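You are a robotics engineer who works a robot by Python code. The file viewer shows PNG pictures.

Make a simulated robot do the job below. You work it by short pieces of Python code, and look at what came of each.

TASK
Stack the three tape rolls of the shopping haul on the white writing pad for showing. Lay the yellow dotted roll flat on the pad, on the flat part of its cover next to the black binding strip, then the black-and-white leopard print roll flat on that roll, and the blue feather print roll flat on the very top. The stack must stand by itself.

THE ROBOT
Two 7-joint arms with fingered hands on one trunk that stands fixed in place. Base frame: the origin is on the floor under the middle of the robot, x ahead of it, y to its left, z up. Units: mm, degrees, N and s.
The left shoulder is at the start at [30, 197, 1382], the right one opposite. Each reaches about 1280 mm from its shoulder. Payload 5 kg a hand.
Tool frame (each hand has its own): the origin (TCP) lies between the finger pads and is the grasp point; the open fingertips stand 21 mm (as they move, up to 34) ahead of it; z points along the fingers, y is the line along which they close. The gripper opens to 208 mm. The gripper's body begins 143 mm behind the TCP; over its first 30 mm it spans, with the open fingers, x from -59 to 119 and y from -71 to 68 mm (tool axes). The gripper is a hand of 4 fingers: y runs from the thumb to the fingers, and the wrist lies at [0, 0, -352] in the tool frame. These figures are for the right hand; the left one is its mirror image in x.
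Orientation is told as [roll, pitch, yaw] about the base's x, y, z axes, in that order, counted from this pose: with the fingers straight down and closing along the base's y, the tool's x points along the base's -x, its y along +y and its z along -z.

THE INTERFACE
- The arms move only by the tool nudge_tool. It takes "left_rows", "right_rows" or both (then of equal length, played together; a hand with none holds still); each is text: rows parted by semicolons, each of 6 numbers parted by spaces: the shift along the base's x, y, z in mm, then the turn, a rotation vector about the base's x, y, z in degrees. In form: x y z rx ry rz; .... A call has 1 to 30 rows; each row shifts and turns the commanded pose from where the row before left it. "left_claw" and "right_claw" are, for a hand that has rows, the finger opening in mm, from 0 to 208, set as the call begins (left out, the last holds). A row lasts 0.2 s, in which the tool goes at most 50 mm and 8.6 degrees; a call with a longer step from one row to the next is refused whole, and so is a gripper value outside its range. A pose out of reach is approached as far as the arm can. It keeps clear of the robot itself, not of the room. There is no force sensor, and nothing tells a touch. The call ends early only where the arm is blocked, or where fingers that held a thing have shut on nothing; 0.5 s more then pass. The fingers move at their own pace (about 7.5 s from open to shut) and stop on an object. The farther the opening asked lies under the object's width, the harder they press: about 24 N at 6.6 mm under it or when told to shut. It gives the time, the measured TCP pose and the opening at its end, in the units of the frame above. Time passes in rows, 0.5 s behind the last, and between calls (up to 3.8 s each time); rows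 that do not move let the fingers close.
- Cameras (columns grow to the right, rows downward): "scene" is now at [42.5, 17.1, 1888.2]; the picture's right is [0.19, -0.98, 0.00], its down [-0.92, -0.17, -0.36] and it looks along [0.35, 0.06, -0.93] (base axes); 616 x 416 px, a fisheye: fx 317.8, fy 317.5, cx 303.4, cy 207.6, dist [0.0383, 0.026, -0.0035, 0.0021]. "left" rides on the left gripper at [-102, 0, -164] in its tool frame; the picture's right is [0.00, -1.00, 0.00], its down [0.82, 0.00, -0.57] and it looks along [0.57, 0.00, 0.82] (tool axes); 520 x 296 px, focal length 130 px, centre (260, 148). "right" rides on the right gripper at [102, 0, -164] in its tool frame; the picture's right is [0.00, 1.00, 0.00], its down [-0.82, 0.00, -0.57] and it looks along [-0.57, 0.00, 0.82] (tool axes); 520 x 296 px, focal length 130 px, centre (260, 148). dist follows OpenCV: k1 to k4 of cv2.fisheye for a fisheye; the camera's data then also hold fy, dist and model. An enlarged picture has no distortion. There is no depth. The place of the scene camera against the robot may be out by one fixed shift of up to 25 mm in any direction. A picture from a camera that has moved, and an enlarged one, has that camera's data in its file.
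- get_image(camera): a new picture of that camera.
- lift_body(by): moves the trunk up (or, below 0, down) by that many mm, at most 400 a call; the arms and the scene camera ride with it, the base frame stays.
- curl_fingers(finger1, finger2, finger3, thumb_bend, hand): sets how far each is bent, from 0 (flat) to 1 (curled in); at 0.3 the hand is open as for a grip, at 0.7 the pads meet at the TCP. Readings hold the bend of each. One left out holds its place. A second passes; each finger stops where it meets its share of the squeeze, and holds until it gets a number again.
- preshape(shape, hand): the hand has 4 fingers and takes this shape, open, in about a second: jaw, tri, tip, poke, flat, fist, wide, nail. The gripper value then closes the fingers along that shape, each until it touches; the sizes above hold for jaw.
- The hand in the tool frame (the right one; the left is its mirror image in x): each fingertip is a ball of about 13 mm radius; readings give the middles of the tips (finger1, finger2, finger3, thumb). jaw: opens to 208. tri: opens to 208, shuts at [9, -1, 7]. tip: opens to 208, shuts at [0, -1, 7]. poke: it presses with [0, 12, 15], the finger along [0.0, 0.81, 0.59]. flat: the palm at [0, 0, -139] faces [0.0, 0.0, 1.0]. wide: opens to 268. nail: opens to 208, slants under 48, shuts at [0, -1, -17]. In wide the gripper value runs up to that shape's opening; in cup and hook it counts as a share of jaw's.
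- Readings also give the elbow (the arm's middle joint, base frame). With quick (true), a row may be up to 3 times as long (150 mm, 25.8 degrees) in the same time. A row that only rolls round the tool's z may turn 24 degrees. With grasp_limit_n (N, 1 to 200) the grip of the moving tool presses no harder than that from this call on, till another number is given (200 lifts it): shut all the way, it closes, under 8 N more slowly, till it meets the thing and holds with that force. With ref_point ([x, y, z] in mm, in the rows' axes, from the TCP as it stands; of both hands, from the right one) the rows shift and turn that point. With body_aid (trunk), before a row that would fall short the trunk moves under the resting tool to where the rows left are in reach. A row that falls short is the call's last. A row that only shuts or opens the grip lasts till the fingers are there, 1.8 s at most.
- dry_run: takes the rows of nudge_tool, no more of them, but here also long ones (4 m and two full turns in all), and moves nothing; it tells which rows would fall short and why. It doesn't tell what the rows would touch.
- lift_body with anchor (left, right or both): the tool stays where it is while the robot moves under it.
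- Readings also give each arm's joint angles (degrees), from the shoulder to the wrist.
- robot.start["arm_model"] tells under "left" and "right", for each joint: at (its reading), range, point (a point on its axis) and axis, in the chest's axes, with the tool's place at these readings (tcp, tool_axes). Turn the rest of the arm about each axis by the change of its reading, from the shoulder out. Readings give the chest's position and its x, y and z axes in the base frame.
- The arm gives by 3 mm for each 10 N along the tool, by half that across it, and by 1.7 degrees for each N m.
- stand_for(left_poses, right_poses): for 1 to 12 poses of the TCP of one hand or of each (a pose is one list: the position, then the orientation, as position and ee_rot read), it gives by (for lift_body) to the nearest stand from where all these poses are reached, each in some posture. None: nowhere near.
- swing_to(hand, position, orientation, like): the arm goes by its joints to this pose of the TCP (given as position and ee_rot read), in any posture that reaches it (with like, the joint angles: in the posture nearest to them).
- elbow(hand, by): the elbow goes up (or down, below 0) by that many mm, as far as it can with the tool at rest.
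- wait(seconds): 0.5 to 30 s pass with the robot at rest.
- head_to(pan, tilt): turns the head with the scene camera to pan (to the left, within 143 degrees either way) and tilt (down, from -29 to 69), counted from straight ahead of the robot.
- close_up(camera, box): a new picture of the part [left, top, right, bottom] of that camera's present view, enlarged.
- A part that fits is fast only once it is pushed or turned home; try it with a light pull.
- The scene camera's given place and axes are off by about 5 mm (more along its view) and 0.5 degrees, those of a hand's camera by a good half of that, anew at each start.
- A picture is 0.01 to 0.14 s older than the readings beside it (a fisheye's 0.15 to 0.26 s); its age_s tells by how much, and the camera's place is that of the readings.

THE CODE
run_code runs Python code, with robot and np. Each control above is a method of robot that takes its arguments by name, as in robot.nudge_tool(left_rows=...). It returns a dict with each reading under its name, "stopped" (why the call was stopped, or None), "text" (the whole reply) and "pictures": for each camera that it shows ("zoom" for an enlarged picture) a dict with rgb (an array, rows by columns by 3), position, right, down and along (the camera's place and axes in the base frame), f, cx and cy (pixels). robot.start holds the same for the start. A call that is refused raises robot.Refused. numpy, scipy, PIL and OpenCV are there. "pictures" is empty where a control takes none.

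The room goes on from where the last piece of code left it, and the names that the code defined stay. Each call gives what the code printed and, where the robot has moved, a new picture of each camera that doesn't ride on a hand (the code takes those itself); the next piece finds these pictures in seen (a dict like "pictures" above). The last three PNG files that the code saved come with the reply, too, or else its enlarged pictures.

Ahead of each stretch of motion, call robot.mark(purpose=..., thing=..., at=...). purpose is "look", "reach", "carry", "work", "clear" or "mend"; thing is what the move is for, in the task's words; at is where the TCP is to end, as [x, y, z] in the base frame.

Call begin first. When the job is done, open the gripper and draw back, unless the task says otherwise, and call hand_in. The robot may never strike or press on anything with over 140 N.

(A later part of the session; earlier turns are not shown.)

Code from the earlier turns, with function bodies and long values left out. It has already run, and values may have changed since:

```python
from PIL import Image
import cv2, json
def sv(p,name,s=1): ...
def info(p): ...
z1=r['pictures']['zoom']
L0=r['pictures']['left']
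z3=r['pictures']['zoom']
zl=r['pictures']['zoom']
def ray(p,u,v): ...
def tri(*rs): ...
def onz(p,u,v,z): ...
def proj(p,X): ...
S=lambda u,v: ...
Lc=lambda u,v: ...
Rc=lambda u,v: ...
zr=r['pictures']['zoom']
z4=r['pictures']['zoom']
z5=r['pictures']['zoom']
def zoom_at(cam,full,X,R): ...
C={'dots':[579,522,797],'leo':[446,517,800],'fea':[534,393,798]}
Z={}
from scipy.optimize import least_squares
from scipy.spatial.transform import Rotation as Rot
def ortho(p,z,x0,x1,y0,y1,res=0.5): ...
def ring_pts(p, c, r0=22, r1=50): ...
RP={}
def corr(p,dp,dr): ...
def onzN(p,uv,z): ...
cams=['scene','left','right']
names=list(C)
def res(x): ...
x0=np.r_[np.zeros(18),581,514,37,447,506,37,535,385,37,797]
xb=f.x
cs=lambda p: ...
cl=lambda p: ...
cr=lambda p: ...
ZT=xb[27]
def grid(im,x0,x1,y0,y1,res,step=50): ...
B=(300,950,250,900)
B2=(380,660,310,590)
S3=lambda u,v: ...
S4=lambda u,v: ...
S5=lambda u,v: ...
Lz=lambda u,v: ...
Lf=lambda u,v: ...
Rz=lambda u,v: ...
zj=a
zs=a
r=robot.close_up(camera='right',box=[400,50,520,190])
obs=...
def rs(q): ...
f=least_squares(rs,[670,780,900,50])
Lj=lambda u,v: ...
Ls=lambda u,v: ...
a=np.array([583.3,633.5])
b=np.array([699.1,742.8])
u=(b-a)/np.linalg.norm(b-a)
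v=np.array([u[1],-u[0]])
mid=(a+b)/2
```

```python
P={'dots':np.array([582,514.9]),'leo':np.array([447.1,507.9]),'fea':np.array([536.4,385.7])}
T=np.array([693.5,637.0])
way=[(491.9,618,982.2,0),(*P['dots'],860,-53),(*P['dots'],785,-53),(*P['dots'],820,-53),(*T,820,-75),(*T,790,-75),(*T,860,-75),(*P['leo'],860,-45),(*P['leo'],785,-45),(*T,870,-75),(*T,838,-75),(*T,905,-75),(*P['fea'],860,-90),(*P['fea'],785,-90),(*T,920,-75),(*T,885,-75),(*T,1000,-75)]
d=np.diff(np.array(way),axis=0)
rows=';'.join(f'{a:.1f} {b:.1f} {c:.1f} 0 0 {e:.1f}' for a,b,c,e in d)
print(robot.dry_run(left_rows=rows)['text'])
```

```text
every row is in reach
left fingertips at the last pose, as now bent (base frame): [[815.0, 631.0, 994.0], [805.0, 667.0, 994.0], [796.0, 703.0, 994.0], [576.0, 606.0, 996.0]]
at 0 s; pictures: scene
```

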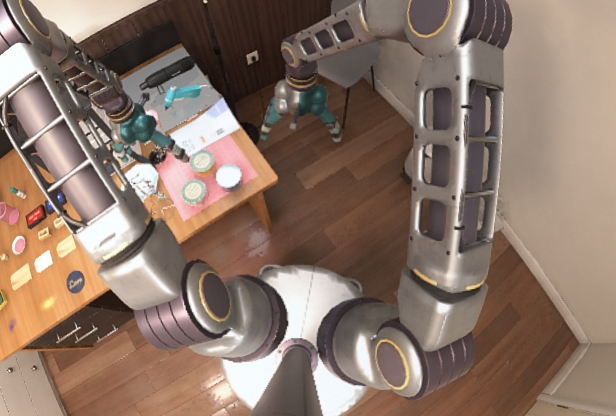

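```python
from scipy.interpolate import BSpline
cmd=np.array([491.9,618.0,982.2,-0.1])
def plan(pts,n):
    pts=np.vstack([cmd,np.array(pts,float)]); k=min(2,len(pts)-1); m=len(pts)
    t=np.r_[np.zeros(k),np.linspace(0,1,m-k+1),np.ones(k)]
    D=BSpline(t,pts,k)(np.linspace(0,1,600))
    s=np.r_[0,np.cumsum(np.linalg.norm(np.diff(D,axis=0)*[1,1,1,2.5],axis=1))]
    tt=np.linspace(0,1,n+1); e=0.25*tt+0.75*(3*tt**2-2*tt**3)
    return np.stack([np.interp(e*s[-1],s,D[:,i]) for i in range(4)],1)
def show(r):
    print('stopped',r['stopped'],'t',r['t'])
    for k in ('left_position','left_ee_rot','left_opening','left_bend','left_fingertips','left_joint angles','right_position','chest position'): print(' ',k,np.array(r[k]).tolist())
def go(pts,n,**kw):
    global cmd
    W=plan(pts,n); d=np.diff(W,axis=0)
    r=robot.nudge_tool(left_rows=';'.join(f'{a:.2f} {b:.2f} {c:.2f} 0 0 {e:.2f}' for a,b,c,e in d),**kw)
    cmd=W[-1].copy(); show(r); return r
robot.mark(purpose='reach',thing='yellow dotted roll',at=[582,515,790])
r=go([(575,523,925,-50),(*P['dots'],850,-54)],13,left_claw=136)
L1=robot.get_image(camera='left')['pictures']['left']; sv(L1,'l.png',2)
for n in P:
    try:
        p=zoom_at('left',L1,[*P[n],ZT],70); Z[n,'L1']=p
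        uv,q=ring_pts(p,[*P[n],ZT],25,48); print(n,len(uv),q.round(1))
    except Exception as e: print(n,e)
z6=robot.close_up(camera='scene',box=[110,80,250,220])['pictures']['zoom']; sv(z6,'z.png',1.6)
```

```text
stopped None t 3.7
  left_position [579.9, 514.4, 851.6]
  left_ee_rot [-0.1, -0.1, -53.6]
  left_opening 135.2
  left_bend [0.44, 0.44, 0.44, 0.44]
  left_fingertips [[-36.8, 79.6, 9.2], [-0.2, 80.1, 8.6], [37.2, 80.3, 9.0], [0.0, -84.0, 6.0]]
  left_joint angles [25.2, 47.2, -10.7, 101.0, -23.5, 22.9, 25.6]
  right_position [641.1, 119.8, 1014.0]
  chest position [6.0, 2.2, 1380.7]
dots 72 [580.2 515.6  37.3]
leo 39 [444.4 508.9  37.2]
fea 72 [533.6 385.4  38.1]
at 4 s; pictures: scene, l.png, z.png
```

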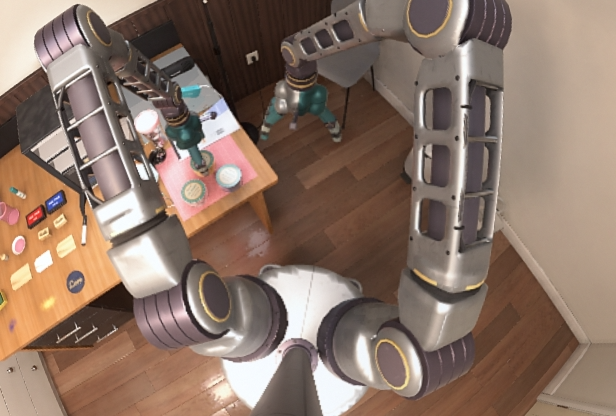

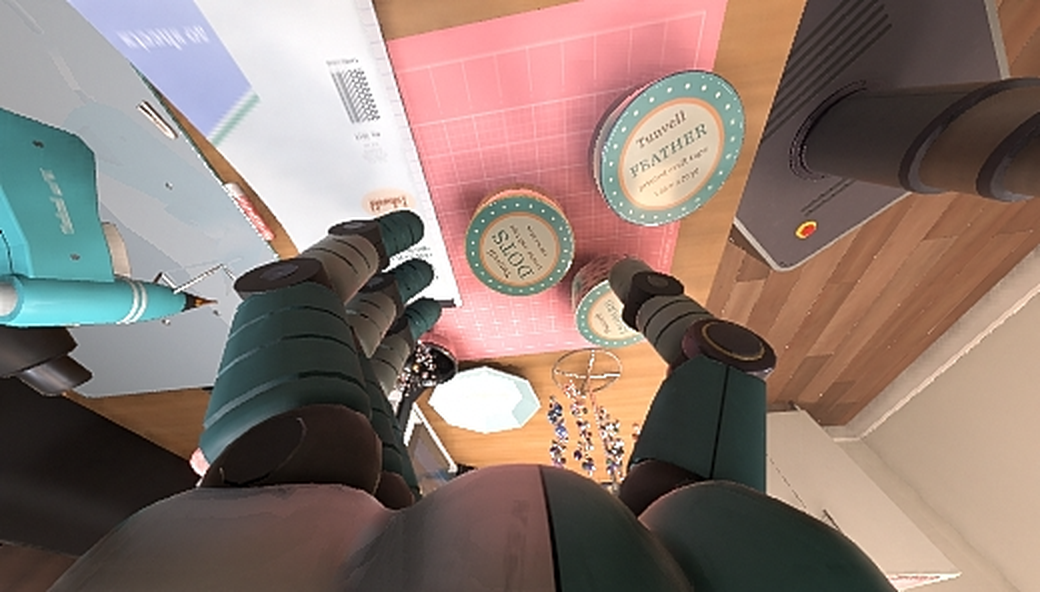

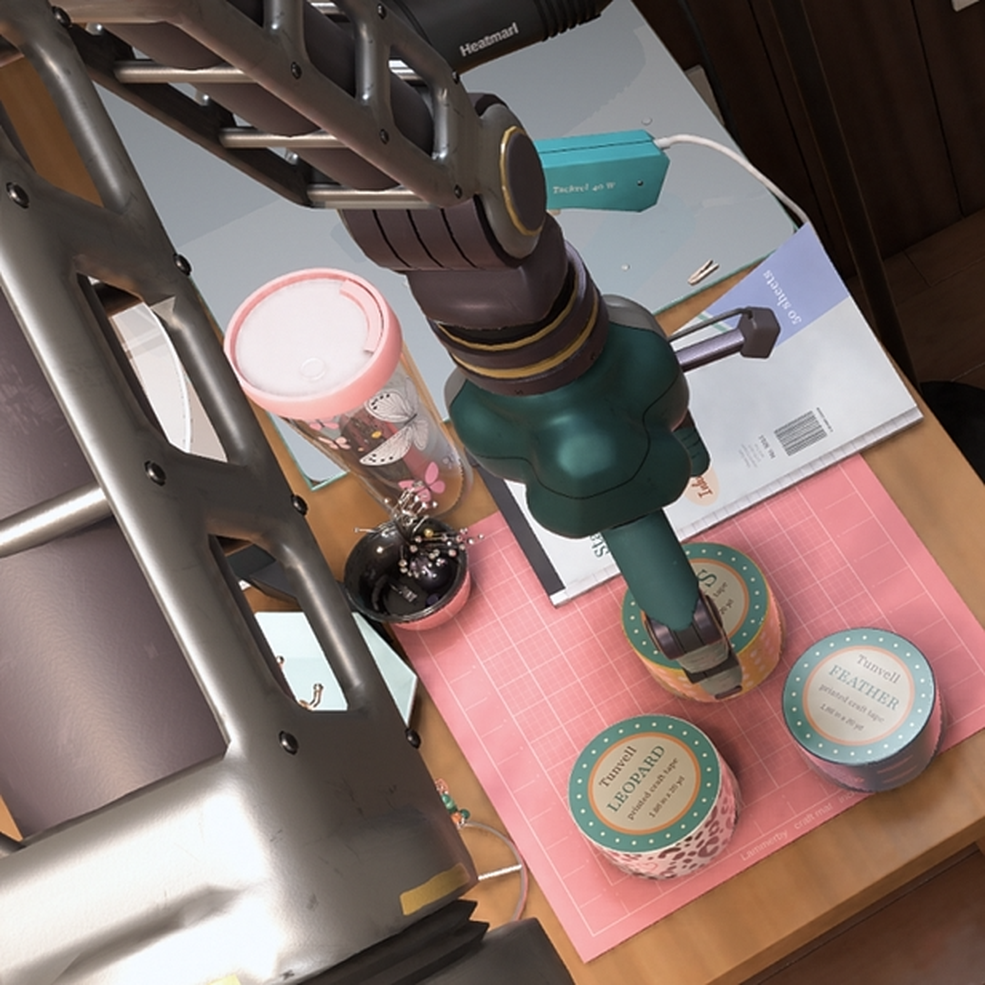

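```python
S6=lambda u,v: ray(cs(z6),u/1.6,v/1.6)
X,e=tri(S6(313,369),Lj(423,62)); print('jar mark',X,e)
print([onz(cs(z6),u/1.6,v/1.6,X[2]+4).round() for u,v in [(224,345),(320,268),(391,325),(300,398)]])
robot.mark(purpose='reach',thing='yellow dotted roll',at=[581,515,781])
r=go([(583.3,516,780,-54)],6)
r=robot.nudge_tool(left_rows='0 0 0 0 0 0',left_claw=0,grasp_limit_n=15); show(r)
def handfit(c,z,name='l.png',R=37.1):
    Lp=robot.get_image(camera='left')['pictures']['left']; sv(Lp,name,2)
    p=zoom_at('left',Lp,[*c,z],70)
    uv,q=ring_pts(p,[*c,z],25,48)
    o=p['position']; k=R/q[2]; X=o+(np.array([q[0],q[1],z])-o)*k
    # tilt fit
    def rr(x):
        n=np.array([x[3],x[4],1]);n/=np.linalg.norm(n)
        d=np.outer((uv[:,0]-p['cx'])/p['f'],p['right'])+np.outer((uv[:,1]-p['cy'])/p['f'],p['down'])+p['along']
        W=o+d*(((x[:3]-o)@n)/(d@n))[:,None]
        return np.linalg.norm(W-x[:3],axis=1)-R
    f=least_squares(rr,[*X,0,0])
    print('ring',len(uv),q.round(1),'centre',X.round(1),'free',f.x[:3].round(1),'tilt',np.degrees(f.x[3:]).round(1))
    return X,Lp
X,Lp=handfit(P['dots'],796)
```

```text
jar mark [642.1 750.7 918.7] [0.0, 0.0]
[array([646., 811., 923.]), array([716., 773., 923.]), array([682., 711., 923.]), array([617., 747., 923.])]
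stopped None t 6.0
  left_position [582.1, 517.1, 781.2]
  left_ee_rot [-0.2, -0.1, -53.6]
  left_opening 135.2
  left_bend [0.44, 0.44, 0.44, 0.44]
  left_fingertips [[-36.8, 79.6, 9.2], [-0.2, 80.1, 8.6], [37.2, 80.3, 9.0], [0.0, -84.0, 6.0]]
  left_joint angles [26.8, 54.9, -11.1, 96.4, -23.3, 19.6, 25.3]
  right_position [641.3, 119.8, 1013.9]
  chest position [6.1, 2.3, 1380.7]
stopped None t 9.8
  left_position [581.0, 516.2, 782.1]
  left_ee_rot [-0.2, -0.1, -53.6]
  left_opening 87.1
  left_bend [0.58, 0.53, 0.57, 0.51]
  left_fingertips [[-37.0, 45.2, 8.4], [0.0, 57.2, 8.1], [37.3, 46.5, 8.5], [-0.3, -65.7, 5.3]]
  left_joint angles [26.7, 54.8, -11.2, 96.5, -23.3, 19.4, 25.4]
  right_position [641.3, 119.9, 1013.9]
  chest position [6.3, 2.4, 1380.7]
ring 72 [579.6 514.8  37.3] centre [579.9 514.4 796.7] free [579.9 514.3 796.8] tilt [-0.   0.2]
at 10 s; pictures: scene, l.png
```

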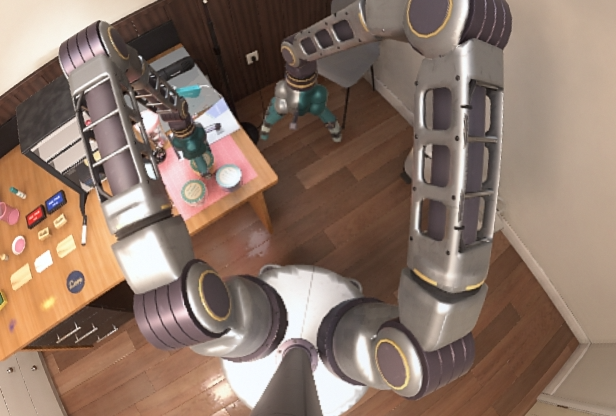

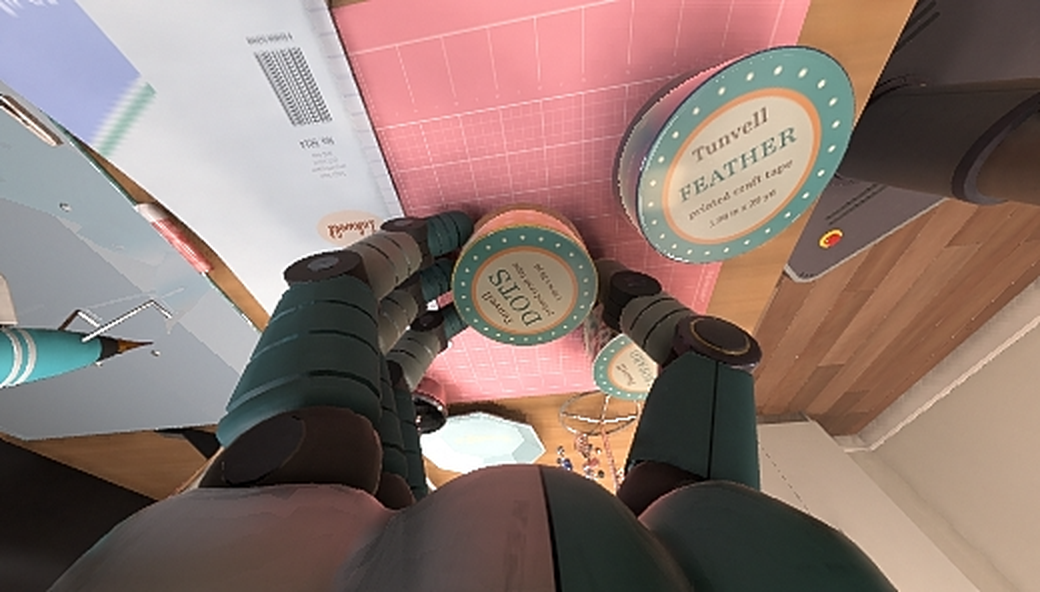

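```python
robot.mark(purpose='carry',thing='yellow dotted roll',at=[697,630,786])
r=go([(584,517,822,-55),(640,565,826,-74),(698.5,629.5,822,-77),(698.5,629.5,784,-77)],14)
X,Lp=handfit([695,629],801)
z7=robot.close_up(camera='scene',box=[120,80,240,200])['pictures']['zoom']; sv(z7,'z.png',1.6)
a=robot.close_up(camera='left',box=[170,70,350,200])['pictures']['zoom']; sv(a,'a.png',2)
```

```text
stopped None t 13.3
  left_position [697.0, 629.0, 786.7]
  left_ee_rot [0.1, -0.1, -77.1]
  left_opening 87.1
  left_bend [0.58, 0.53, 0.57, 0.51]
  left_fingertips [[-37.0, 45.2, 8.4], [0.0, 57.2, 8.1], [37.3, 46.5, 8.5], [-0.3, -65.7, 5.3]]
  left_joint angles [37.3, 64.2, 2.2, 64.8, -27.4, 41.6, -4.5]
  right_position [640.9, 119.6, 1014.0]
  chest position [5.2, 3.8, 1381.2]
ring 71 [695.1 630.3  37.3] centre [695.2 629.8 801.8] free [695.3 629.7 802. ] tilt [-0.1  0.2]
at 13 s; pictures: scene, l.png, z.png, a.png
```

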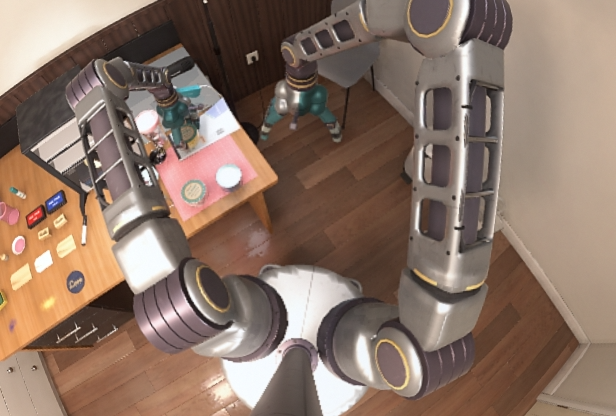

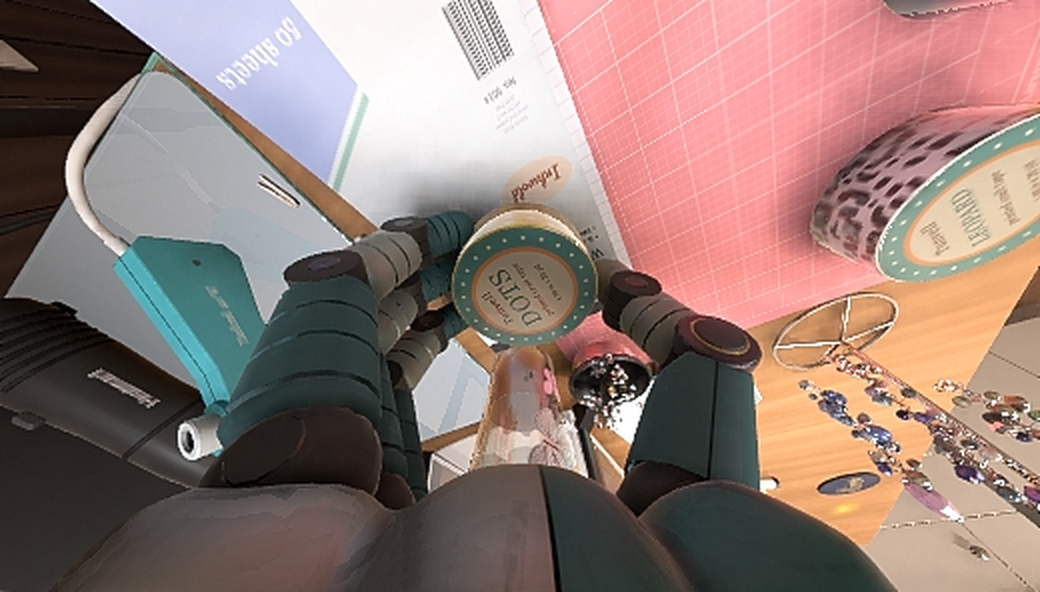

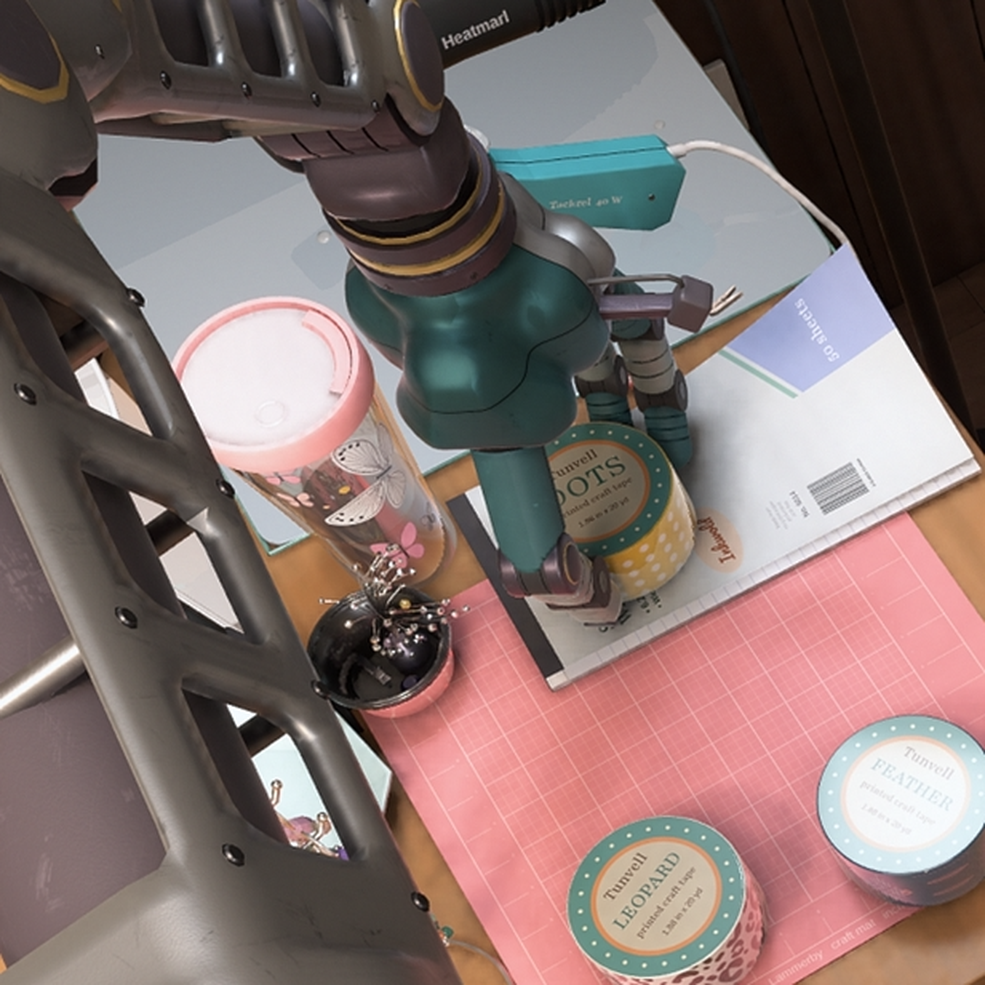

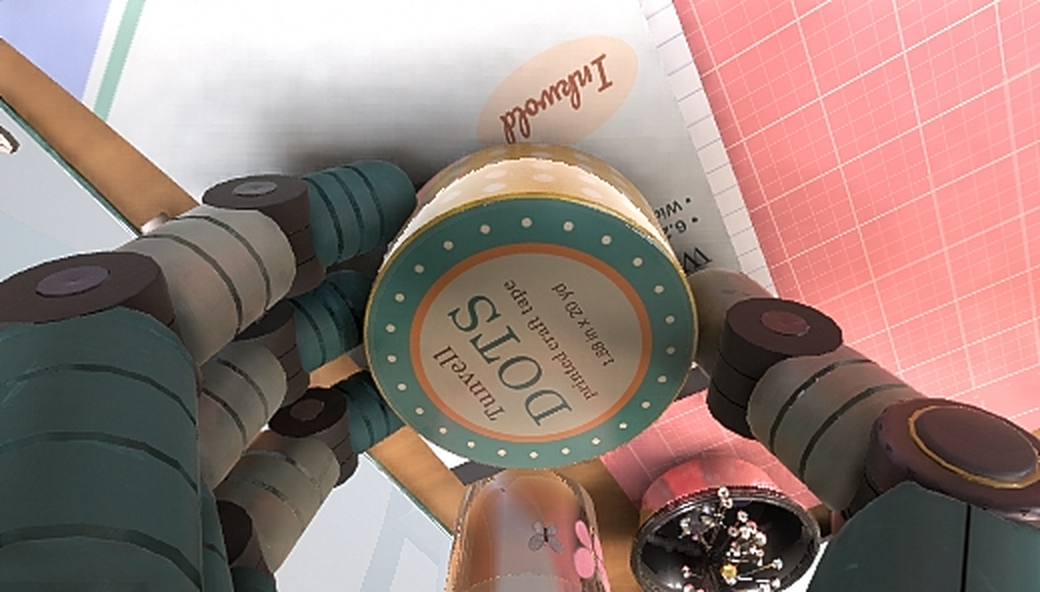

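```python
def sweep(p,q,B,zs=np.arange(738,765,.5)):
    best=[]
    for z in zs:
        A=cv2.cvtColor(ortho(p,z,*B,res=.4),cv2.COLOR_RGB2GRAY).astype(np.float32)
        Bb=(B[0]-4,B[1]+4,B[2]-4,B[3]+4)
        Q=cv2.cvtColor(ortho(q,z,*Bb,res=.4),cv2.COLOR_RGB2GRAY).astype(np.float32)
        A=cv2.GaussianBlur(A,(0,0),1.5)-cv2.GaussianBlur(A,(0,0),10);Q=cv2.GaussianBlur(Q,(0,0),1.5)-cv2.GaussianBlur(Q,(0,0),10)
        m=cv2.matchTemplate(Q,A,cv2.TM_CCOEFF_NORMED); _,v,_,l=cv2.minMaxLoc(m)
        best.append((np.hypot(l[0]-10,l[1]-10)*.4,z,round(v,2)))
    return sorted(best)[:3]
b=robot.close_up(camera='left',box=[200,0,420,150])['pictures']['zoom']
print('logo',sweep(b,cs(z3),(688,715,545,575)))
print('barcode',sweep(b,cs(z3),(735,780,475,525)), sweep(b,L1,(735,780,475,525)))
print('mat',sweep(b,cs(z3),(635,680,440,500)), sweep(b,L1,(650,700,430,480)))
```

```text
logo [(np.float64(1.4422205101855958), np.float64(755.5), 0.94), (np.float64(1.6), np.float64(757.0), 0.93), (np.float64(1.6492422502470643), np.float64(756.0), 0.93)]
barcode [(np.float64(1.4422205101855958), np.float64(758.0), 0.28), (np.float64(1.6492422502470643), np.float64(757.0), 0.29), (np.float64(1.6492422502470643), np.float64(759.5), 0.27)] [(np.float64(1.6492422502470643), np.float64(757.5), 0.31), (np.float64(1.697056274847714), np.float64(759.5), 0.31), (np.float64(1.788854381999832), np.float64(758.0), 0.31)]
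mat [(np.float64(0.8), np.float64(761.0), 0.08), (np.float64(1.264911064067352), np.float64(760.5), 0.08), (np.float64(1.4422205101855958), np.float64(755.0), 0.09)] [(np.float64(0.894427190999916), np.float64(738.0), 0.06), (np.float64(0.894427190999916), np.float64(738.5), 0.06), (np.float64(0.894427190999916), np.float64(739.0), 0.06)]
at 13 s; pictures: 043_zoom.png
```

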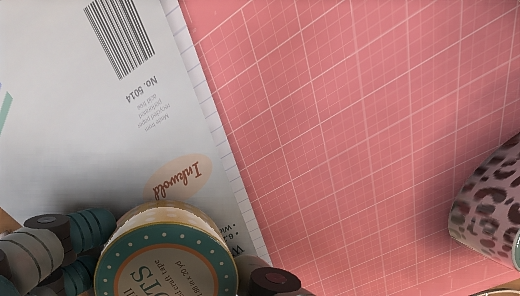

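```python
robot.mark(purpose='clear',thing='yellow dotted roll',at=[697,629,787])
r=robot.nudge_tool(left_rows='0 0 0 0 0 0',left_claw=130); show(r)
X1,Lp=handfit([695,629],801,'l0.png')
assert r['left_opening']>122 and abs(X1[2]-801.5)<4
robot.mark(purpose='reach',thing='black-and-white leopard print roll',at=[448,510,782])
r=go([(698.5,629.5,835,-77),(695,626,856,-77),(570,555,858,-58),(452,510,852,-45),(449.3,510,830,-45),(449.3,510,780,-45)],20)
X,Lp=handfit(P['leo'],796,R=37.0)
z8=robot.close_up(camera='scene',box=[115,100,245,230])['pictures']['zoom']; sv(z8,'z.png',1.6)
```

```text
stopped None t 14.9
  left_position [697.2, 628.8, 786.3]
  left_ee_rot [0.1, -0.1, -77.1]
  left_opening 130.1
  left_bend [0.45, 0.45, 0.45, 0.45]
  left_fingertips [[-36.8, 78.5, 9.7], [-0.5, 78.0, 7.5], [36.2, 76.9, 8.8], [-0.6, -81.7, 6.4]]
  left_joint angles [37.3, 64.3, 2.2, 64.7, -27.4, 41.7, -4.5]
  right_position [640.9, 119.7, 1014.0]
  chest position [5.2, 3.8, 1381.2]
ring 71 [695.1 630.4  37.3] centre [695.3 629.8 801.9] free [695.3 629.7 802.1] tilt [-0.1  0.2]
stopped None t 19.2
  left_position [447.2, 509.9, 782.0]
  left_ee_rot [-0.4, 0.0, -45.0]
  left_opening 130.1
  left_bend [0.45, 0.45, 0.45, 0.45]
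  left_fingertips [[-36.8, 78.5, 9.7], [-0.5, 78.0, 7.5], [36.2, 76.9, 8.8], [0.4, -81.5, 6.3]]
  left_joint angles [27.4, 49.9, -18.0, 114.3, -23.4, 5.1, 30.5]
  right_position [640.8, 119.7, 1014.1]
  chest position [5.2, 4.4, 1380.1]
ring 72 [447.9 508.2  36.7] centre [447.4 508.7 795. ] free [447.4 508.7 795. ] tilt [-0.  0.]
at 19 s; pictures: scene, l0.png, l.png, z.png
```

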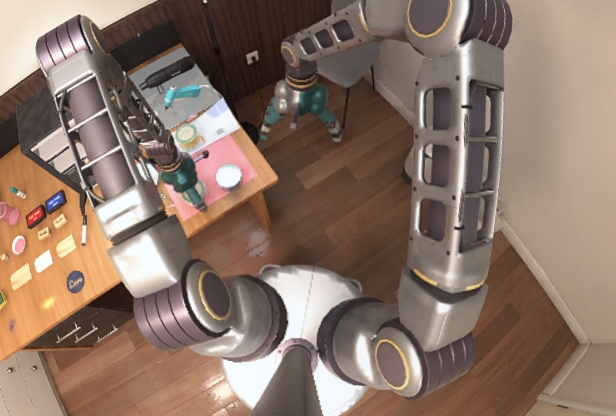

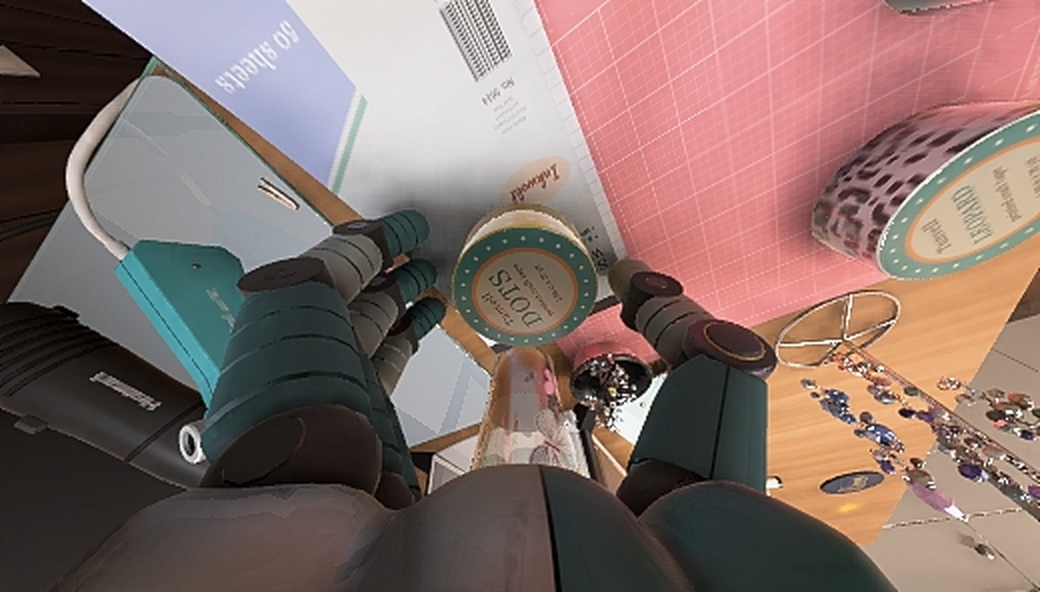

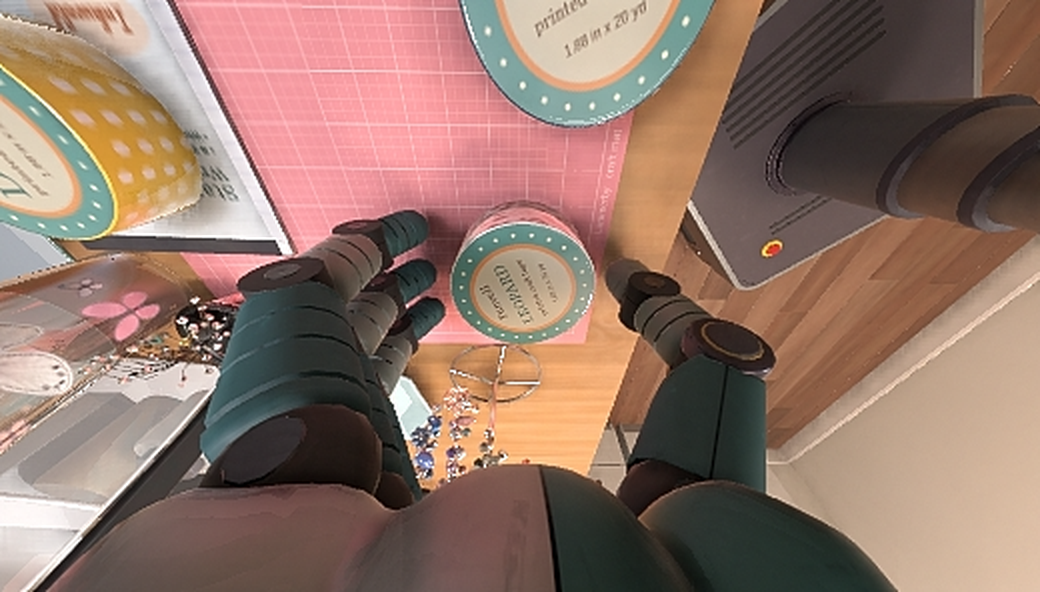

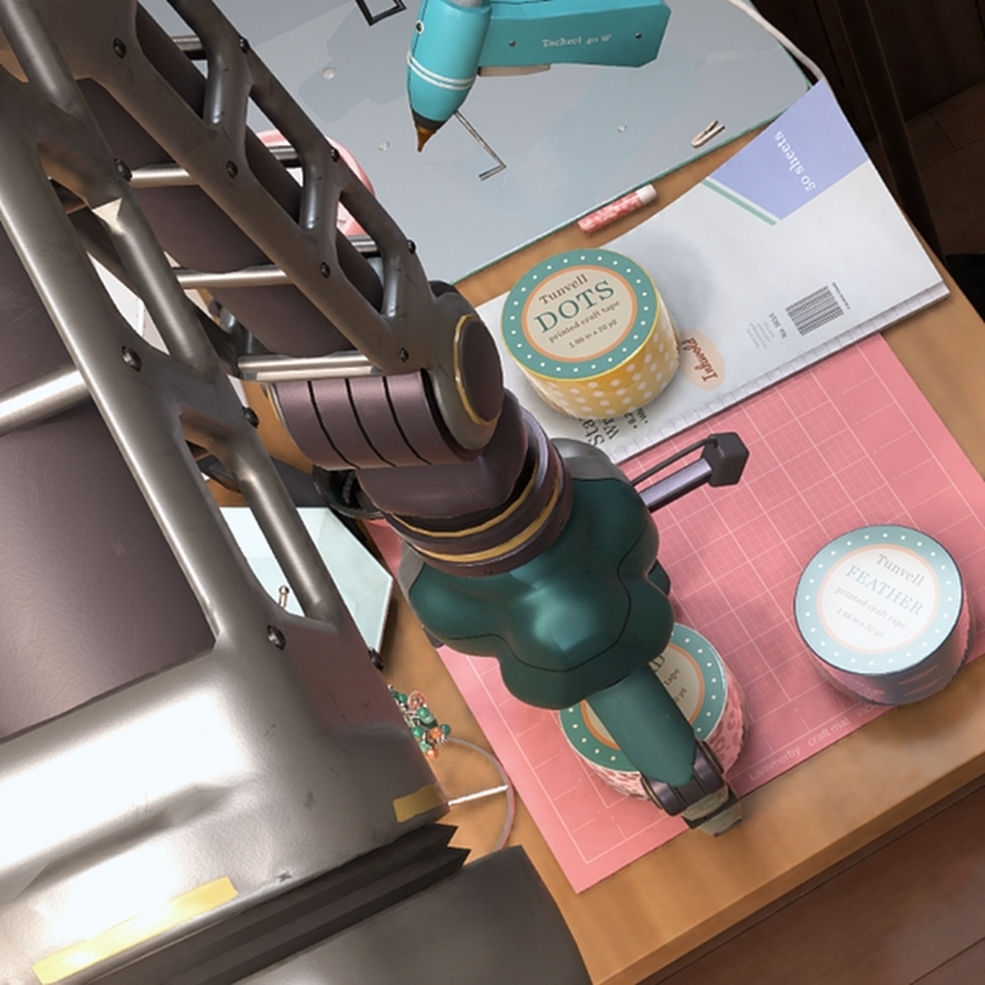

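```python
r=robot.nudge_tool(left_rows='0 0 0 0 0 0',left_claw=0); show(r)
X,Lp=handfit(P['leo'],796,R=36.8)
off=X[:2]-np.array(r['left_position'][:2]); print(off)
zz=zoom_at('scene',robot.get_image(camera='scene')['pictures']['scene'],[685,645,790],90)
uv,q=ring_pts(cs(zz),[695,630,801],25,48); print('dots by scene',q.round(1))
im=zz['rgb'].copy(); th=np.linspace(0,2*np.pi,90)
im=cv2.resize(im,None,fx=1.6,fy=1.6,interpolation=cv2.INTER_CUBIC)
for z in (801,753):
    for u,v in proj(cs(zz),np.stack([q[0]+50.5*np.cos(th),q[1]+50.5*np.sin(th),z+0*th],1))*1.6: cv2.circle(im,(int(u),int(v)),1,(255,0,0),-1)
Image.fromarray(im).save('z.png')
```

```text
stopped None t 22.3
  left_position [447.1, 510.0, 780.7]
  left_ee_rot [-0.3, 0.0, -45.0]
  left_opening 87.4
  left_bend [0.57, 0.52, 0.57, 0.51]
  left_fingertips [[-37.7, 47.3, 8.1], [0.6, 60.7, 8.1], [36.7, 47.3, 7.0], [0.2, -64.3, 4.9]]
  left_joint angles [27.3, 49.9, -18.1, 114.4, -23.4, 4.9, 30.6]
  right_position [640.9, 119.7, 1014.0]
  chest position [5.2, 4.4, 1380.1]
ring 72 [445.8 508.4  36.8] centre [445.9 508.3 796.2] free [446.  508.3 796.4] tilt [-0.1  0.3]
[-1.17265229 -1.68655238]
dots by scene [696.5 629.   37. ]
at 22 s; pictures: scene, l.png, z.png
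```

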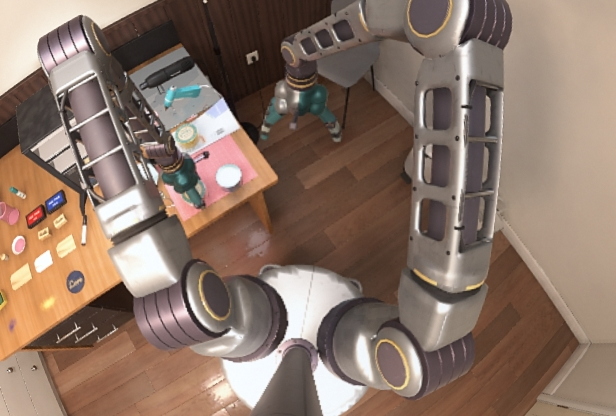

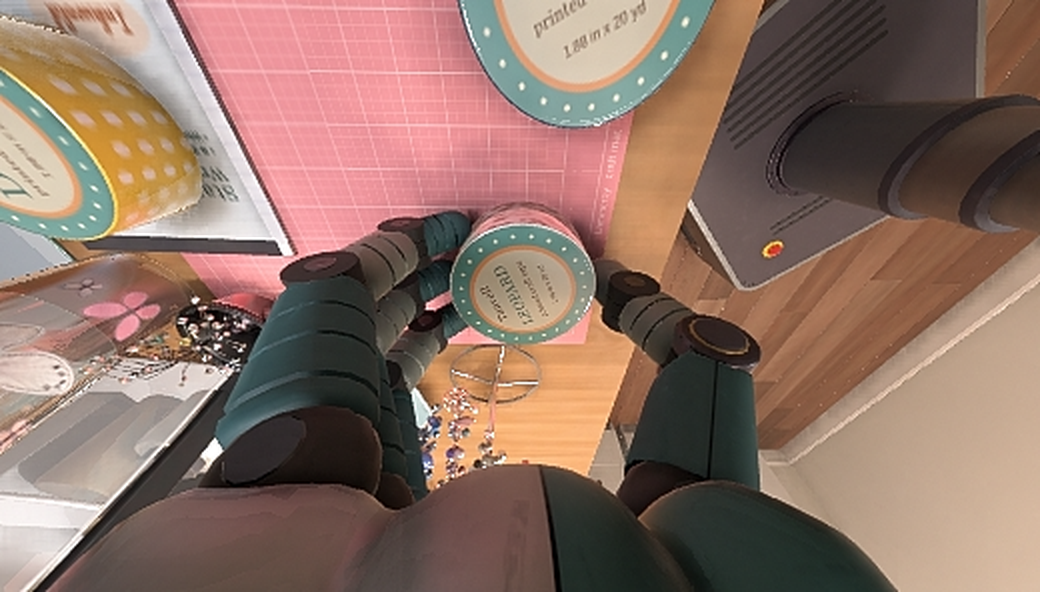

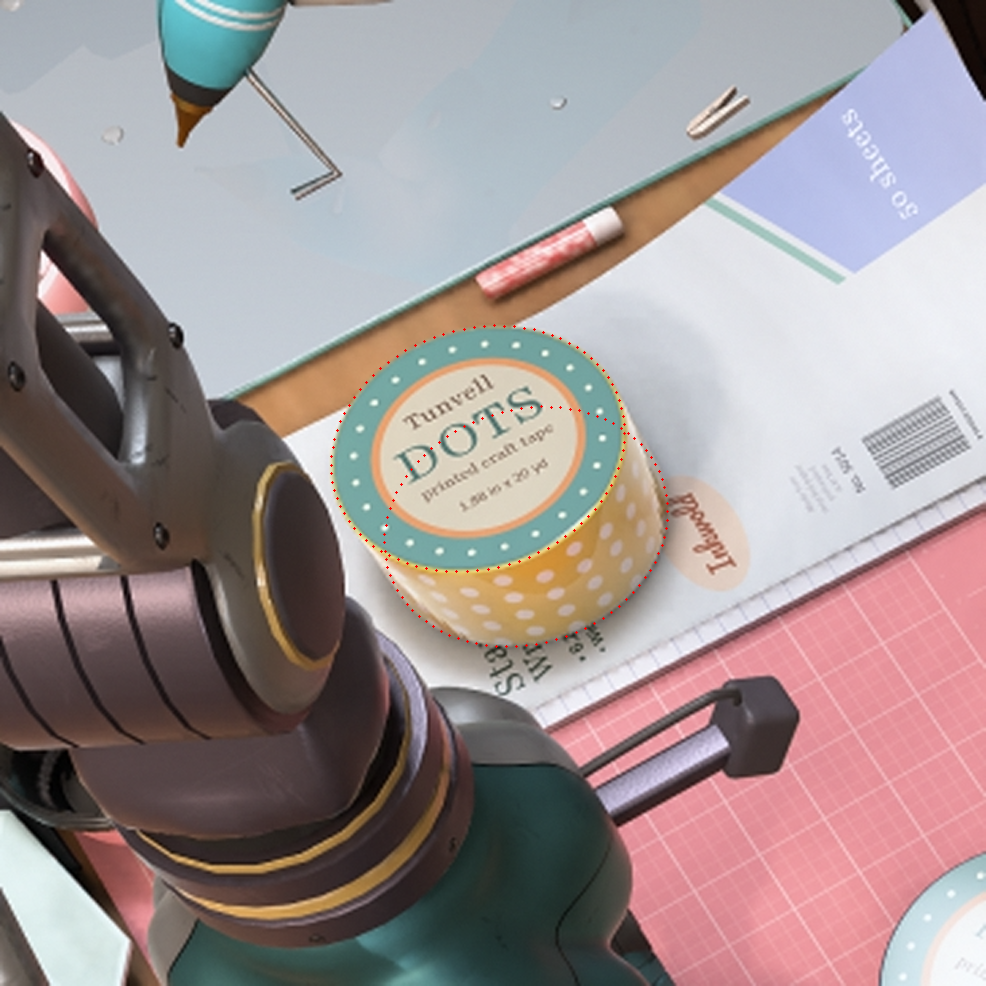

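```python
robot.mark(purpose='carry',thing='black-and-white leopard print roll',at=[697,630,834])
r=go([(450,509,825,-45),(540,545,872,-56),(695,629,868,-77),(698.5,631,852,-77),(698.5,631,831.5,-77)],19)
X,Lp=handfit([695,629],849,R=36.8)
z7=robot.close_up(camera='scene',box=[130,80,240,190])['pictures']['zoom']; sv(z7,'z.png',1.6)
a=robot.close_up(camera='left',box=[190,80,330,190])['pictures']['zoom']; sv(a,'a.png',2)
a=robot.close_up(camera='right',box=[370,50,490,150])['pictures']['zoom']; sv(a,'b.png',2)
```

```text
stopped None t 26.5
  left_position [697.2, 630.8, 834.8]
  left_ee_rot [-0.1, 0.0, -76.9]
  left_opening 87.7
  left_bend [0.57, 0.52, 0.57, 0.51]
  left_fingertips [[-37.7, 47.3, 8.1], [-0.3, 58.9, 8.6], [36.7, 47.3, 7.0], [0.2, -64.3, 4.9]]
  left_joint angles [37.5, 59.7, 3.9, 67.7, -28.7, 44.1, -3.4]
  right_position [641.9, 119.4, 1014.4]
  chest position [5.6, 4.7, 1379.9]
ring 72 [695.  630.2  37. ] centre [695.1 629.6 849.9] free [695.2 629.4 850.3] tilt [-0.1  0.5]
at 27 s; pictures: scene, z.png, a.png, b.png
```

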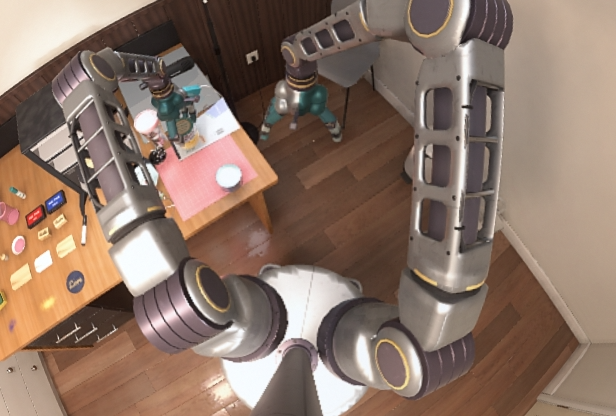

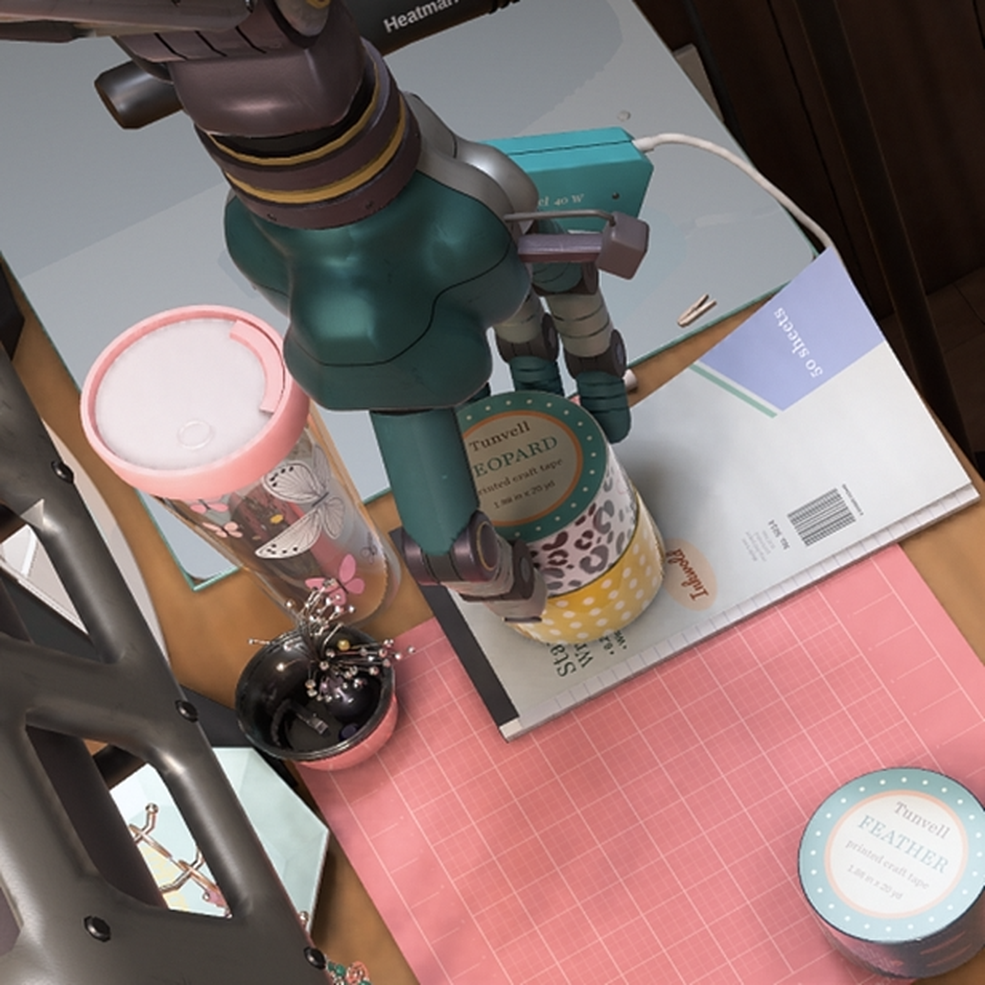

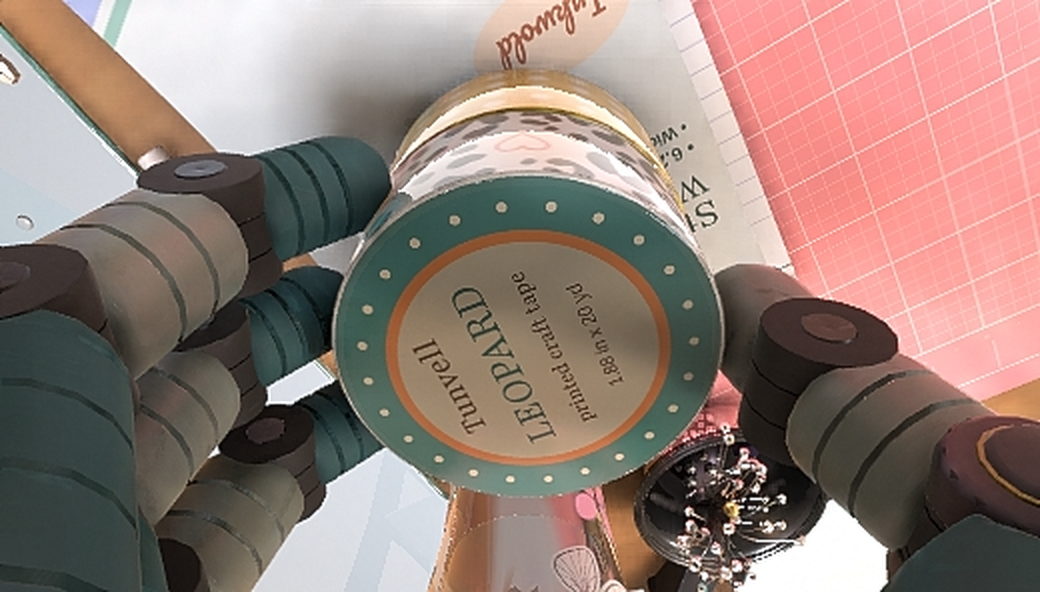

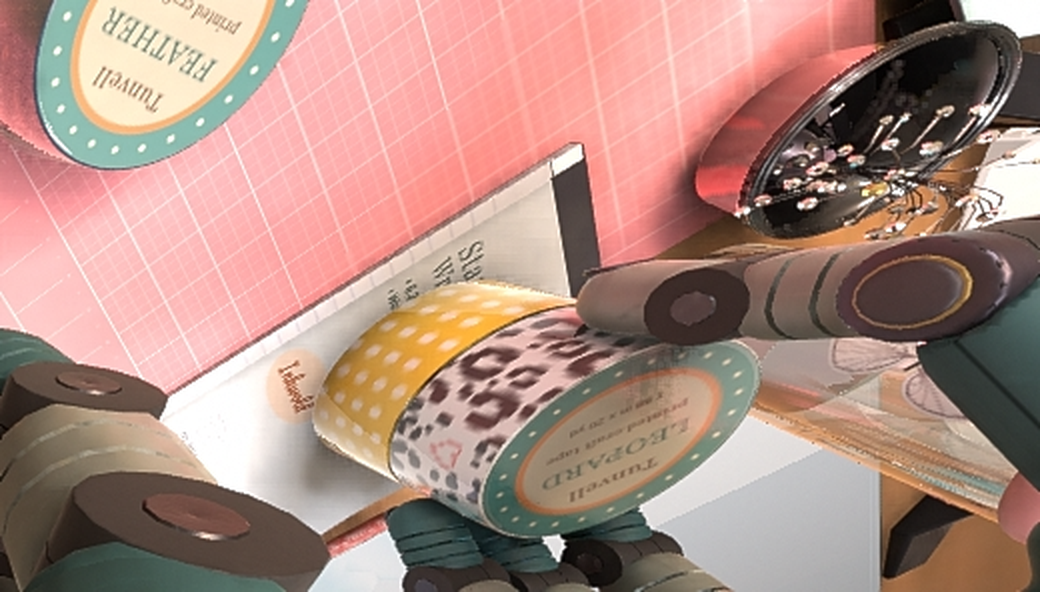

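```python
robot.mark(purpose='clear',thing='black-and-white leopard print roll',at=[697,631,835])
r=robot.nudge_tool(left_rows='0 0 0 0 0 0',left_claw=132); show(r)
X2,Lp=handfit([695,629],849,'l0.png',R=36.8)
assert r['left_opening']>122 and abs(X2[2]-849.5)<4
robot.mark(purpose='reach',thing='blue feather print roll',at=[537,386,782])
r=go([(698.5,631,884,-77),(695,626,904,-77),(610,495,900,-85),(541,389,858,-90),(539,385.7,830,-90),(539,385.7,780,-90)],21)
X,Lp=handfit(P['fea'],796,R=37.8)
z8=robot.close_up(camera='scene',box=[150,80,300,230])['pictures']['zoom']; sv(z8,'z.png',1.6)
```

```text
stopped None t 28.1
  left_position [696.6, 629.2, 834.0]
  left_ee_rot [0.0, 0.0, -76.8]
  left_opening 132.5
  left_bend [0.45, 0.44, 0.45, 0.45]
  left_fingertips [[-36.2, 78.2, 8.9], [0.6, 79.0, 8.3], [37.5, 77.4, 7.9], [0.3, -82.4, 6.5]]
  left_joint angles [37.4, 59.7, 3.8, 67.8, -28.8, 43.9, -3.2]
  right_position [642.0, 119.7, 1014.1]
  chest position [5.7, 3.6, 1378.4]
ring 72 [695.2 631.9  37.1] centre [695.5 631.  850.3] free [695.5 630.8 850.6] tilt [-0.2  0.3]
stopped None t 32.8
  left_position [538.0, 385.1, 782.8]
  left_ee_rot [-0.1, -0.3, -90.0]
  left_opening 133.2
  left_bend [0.45, 0.44, 0.45, 0.44]
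  left_fingertips [[-36.2, 78.2, 8.9], [0.6, 79.0, 8.3], [36.5, 79.2, 9.1], [0.3, -82.4, 6.5]]
  left_joint angles [15.4, 54.5, -14.4, 111.5, -43.9, 9.4, 19.9]
  right_position [642.0, 119.6, 1014.2]
  chest position [5.8, 1.7, 1380.1]
ring 72 [535.9 386.4  37.9] centre [536.  386.  796.5] free [536.  386.  796.5] tilt [0. 0.]
at 33 s; pictures: scene, l0.png, l.png, z.png
```

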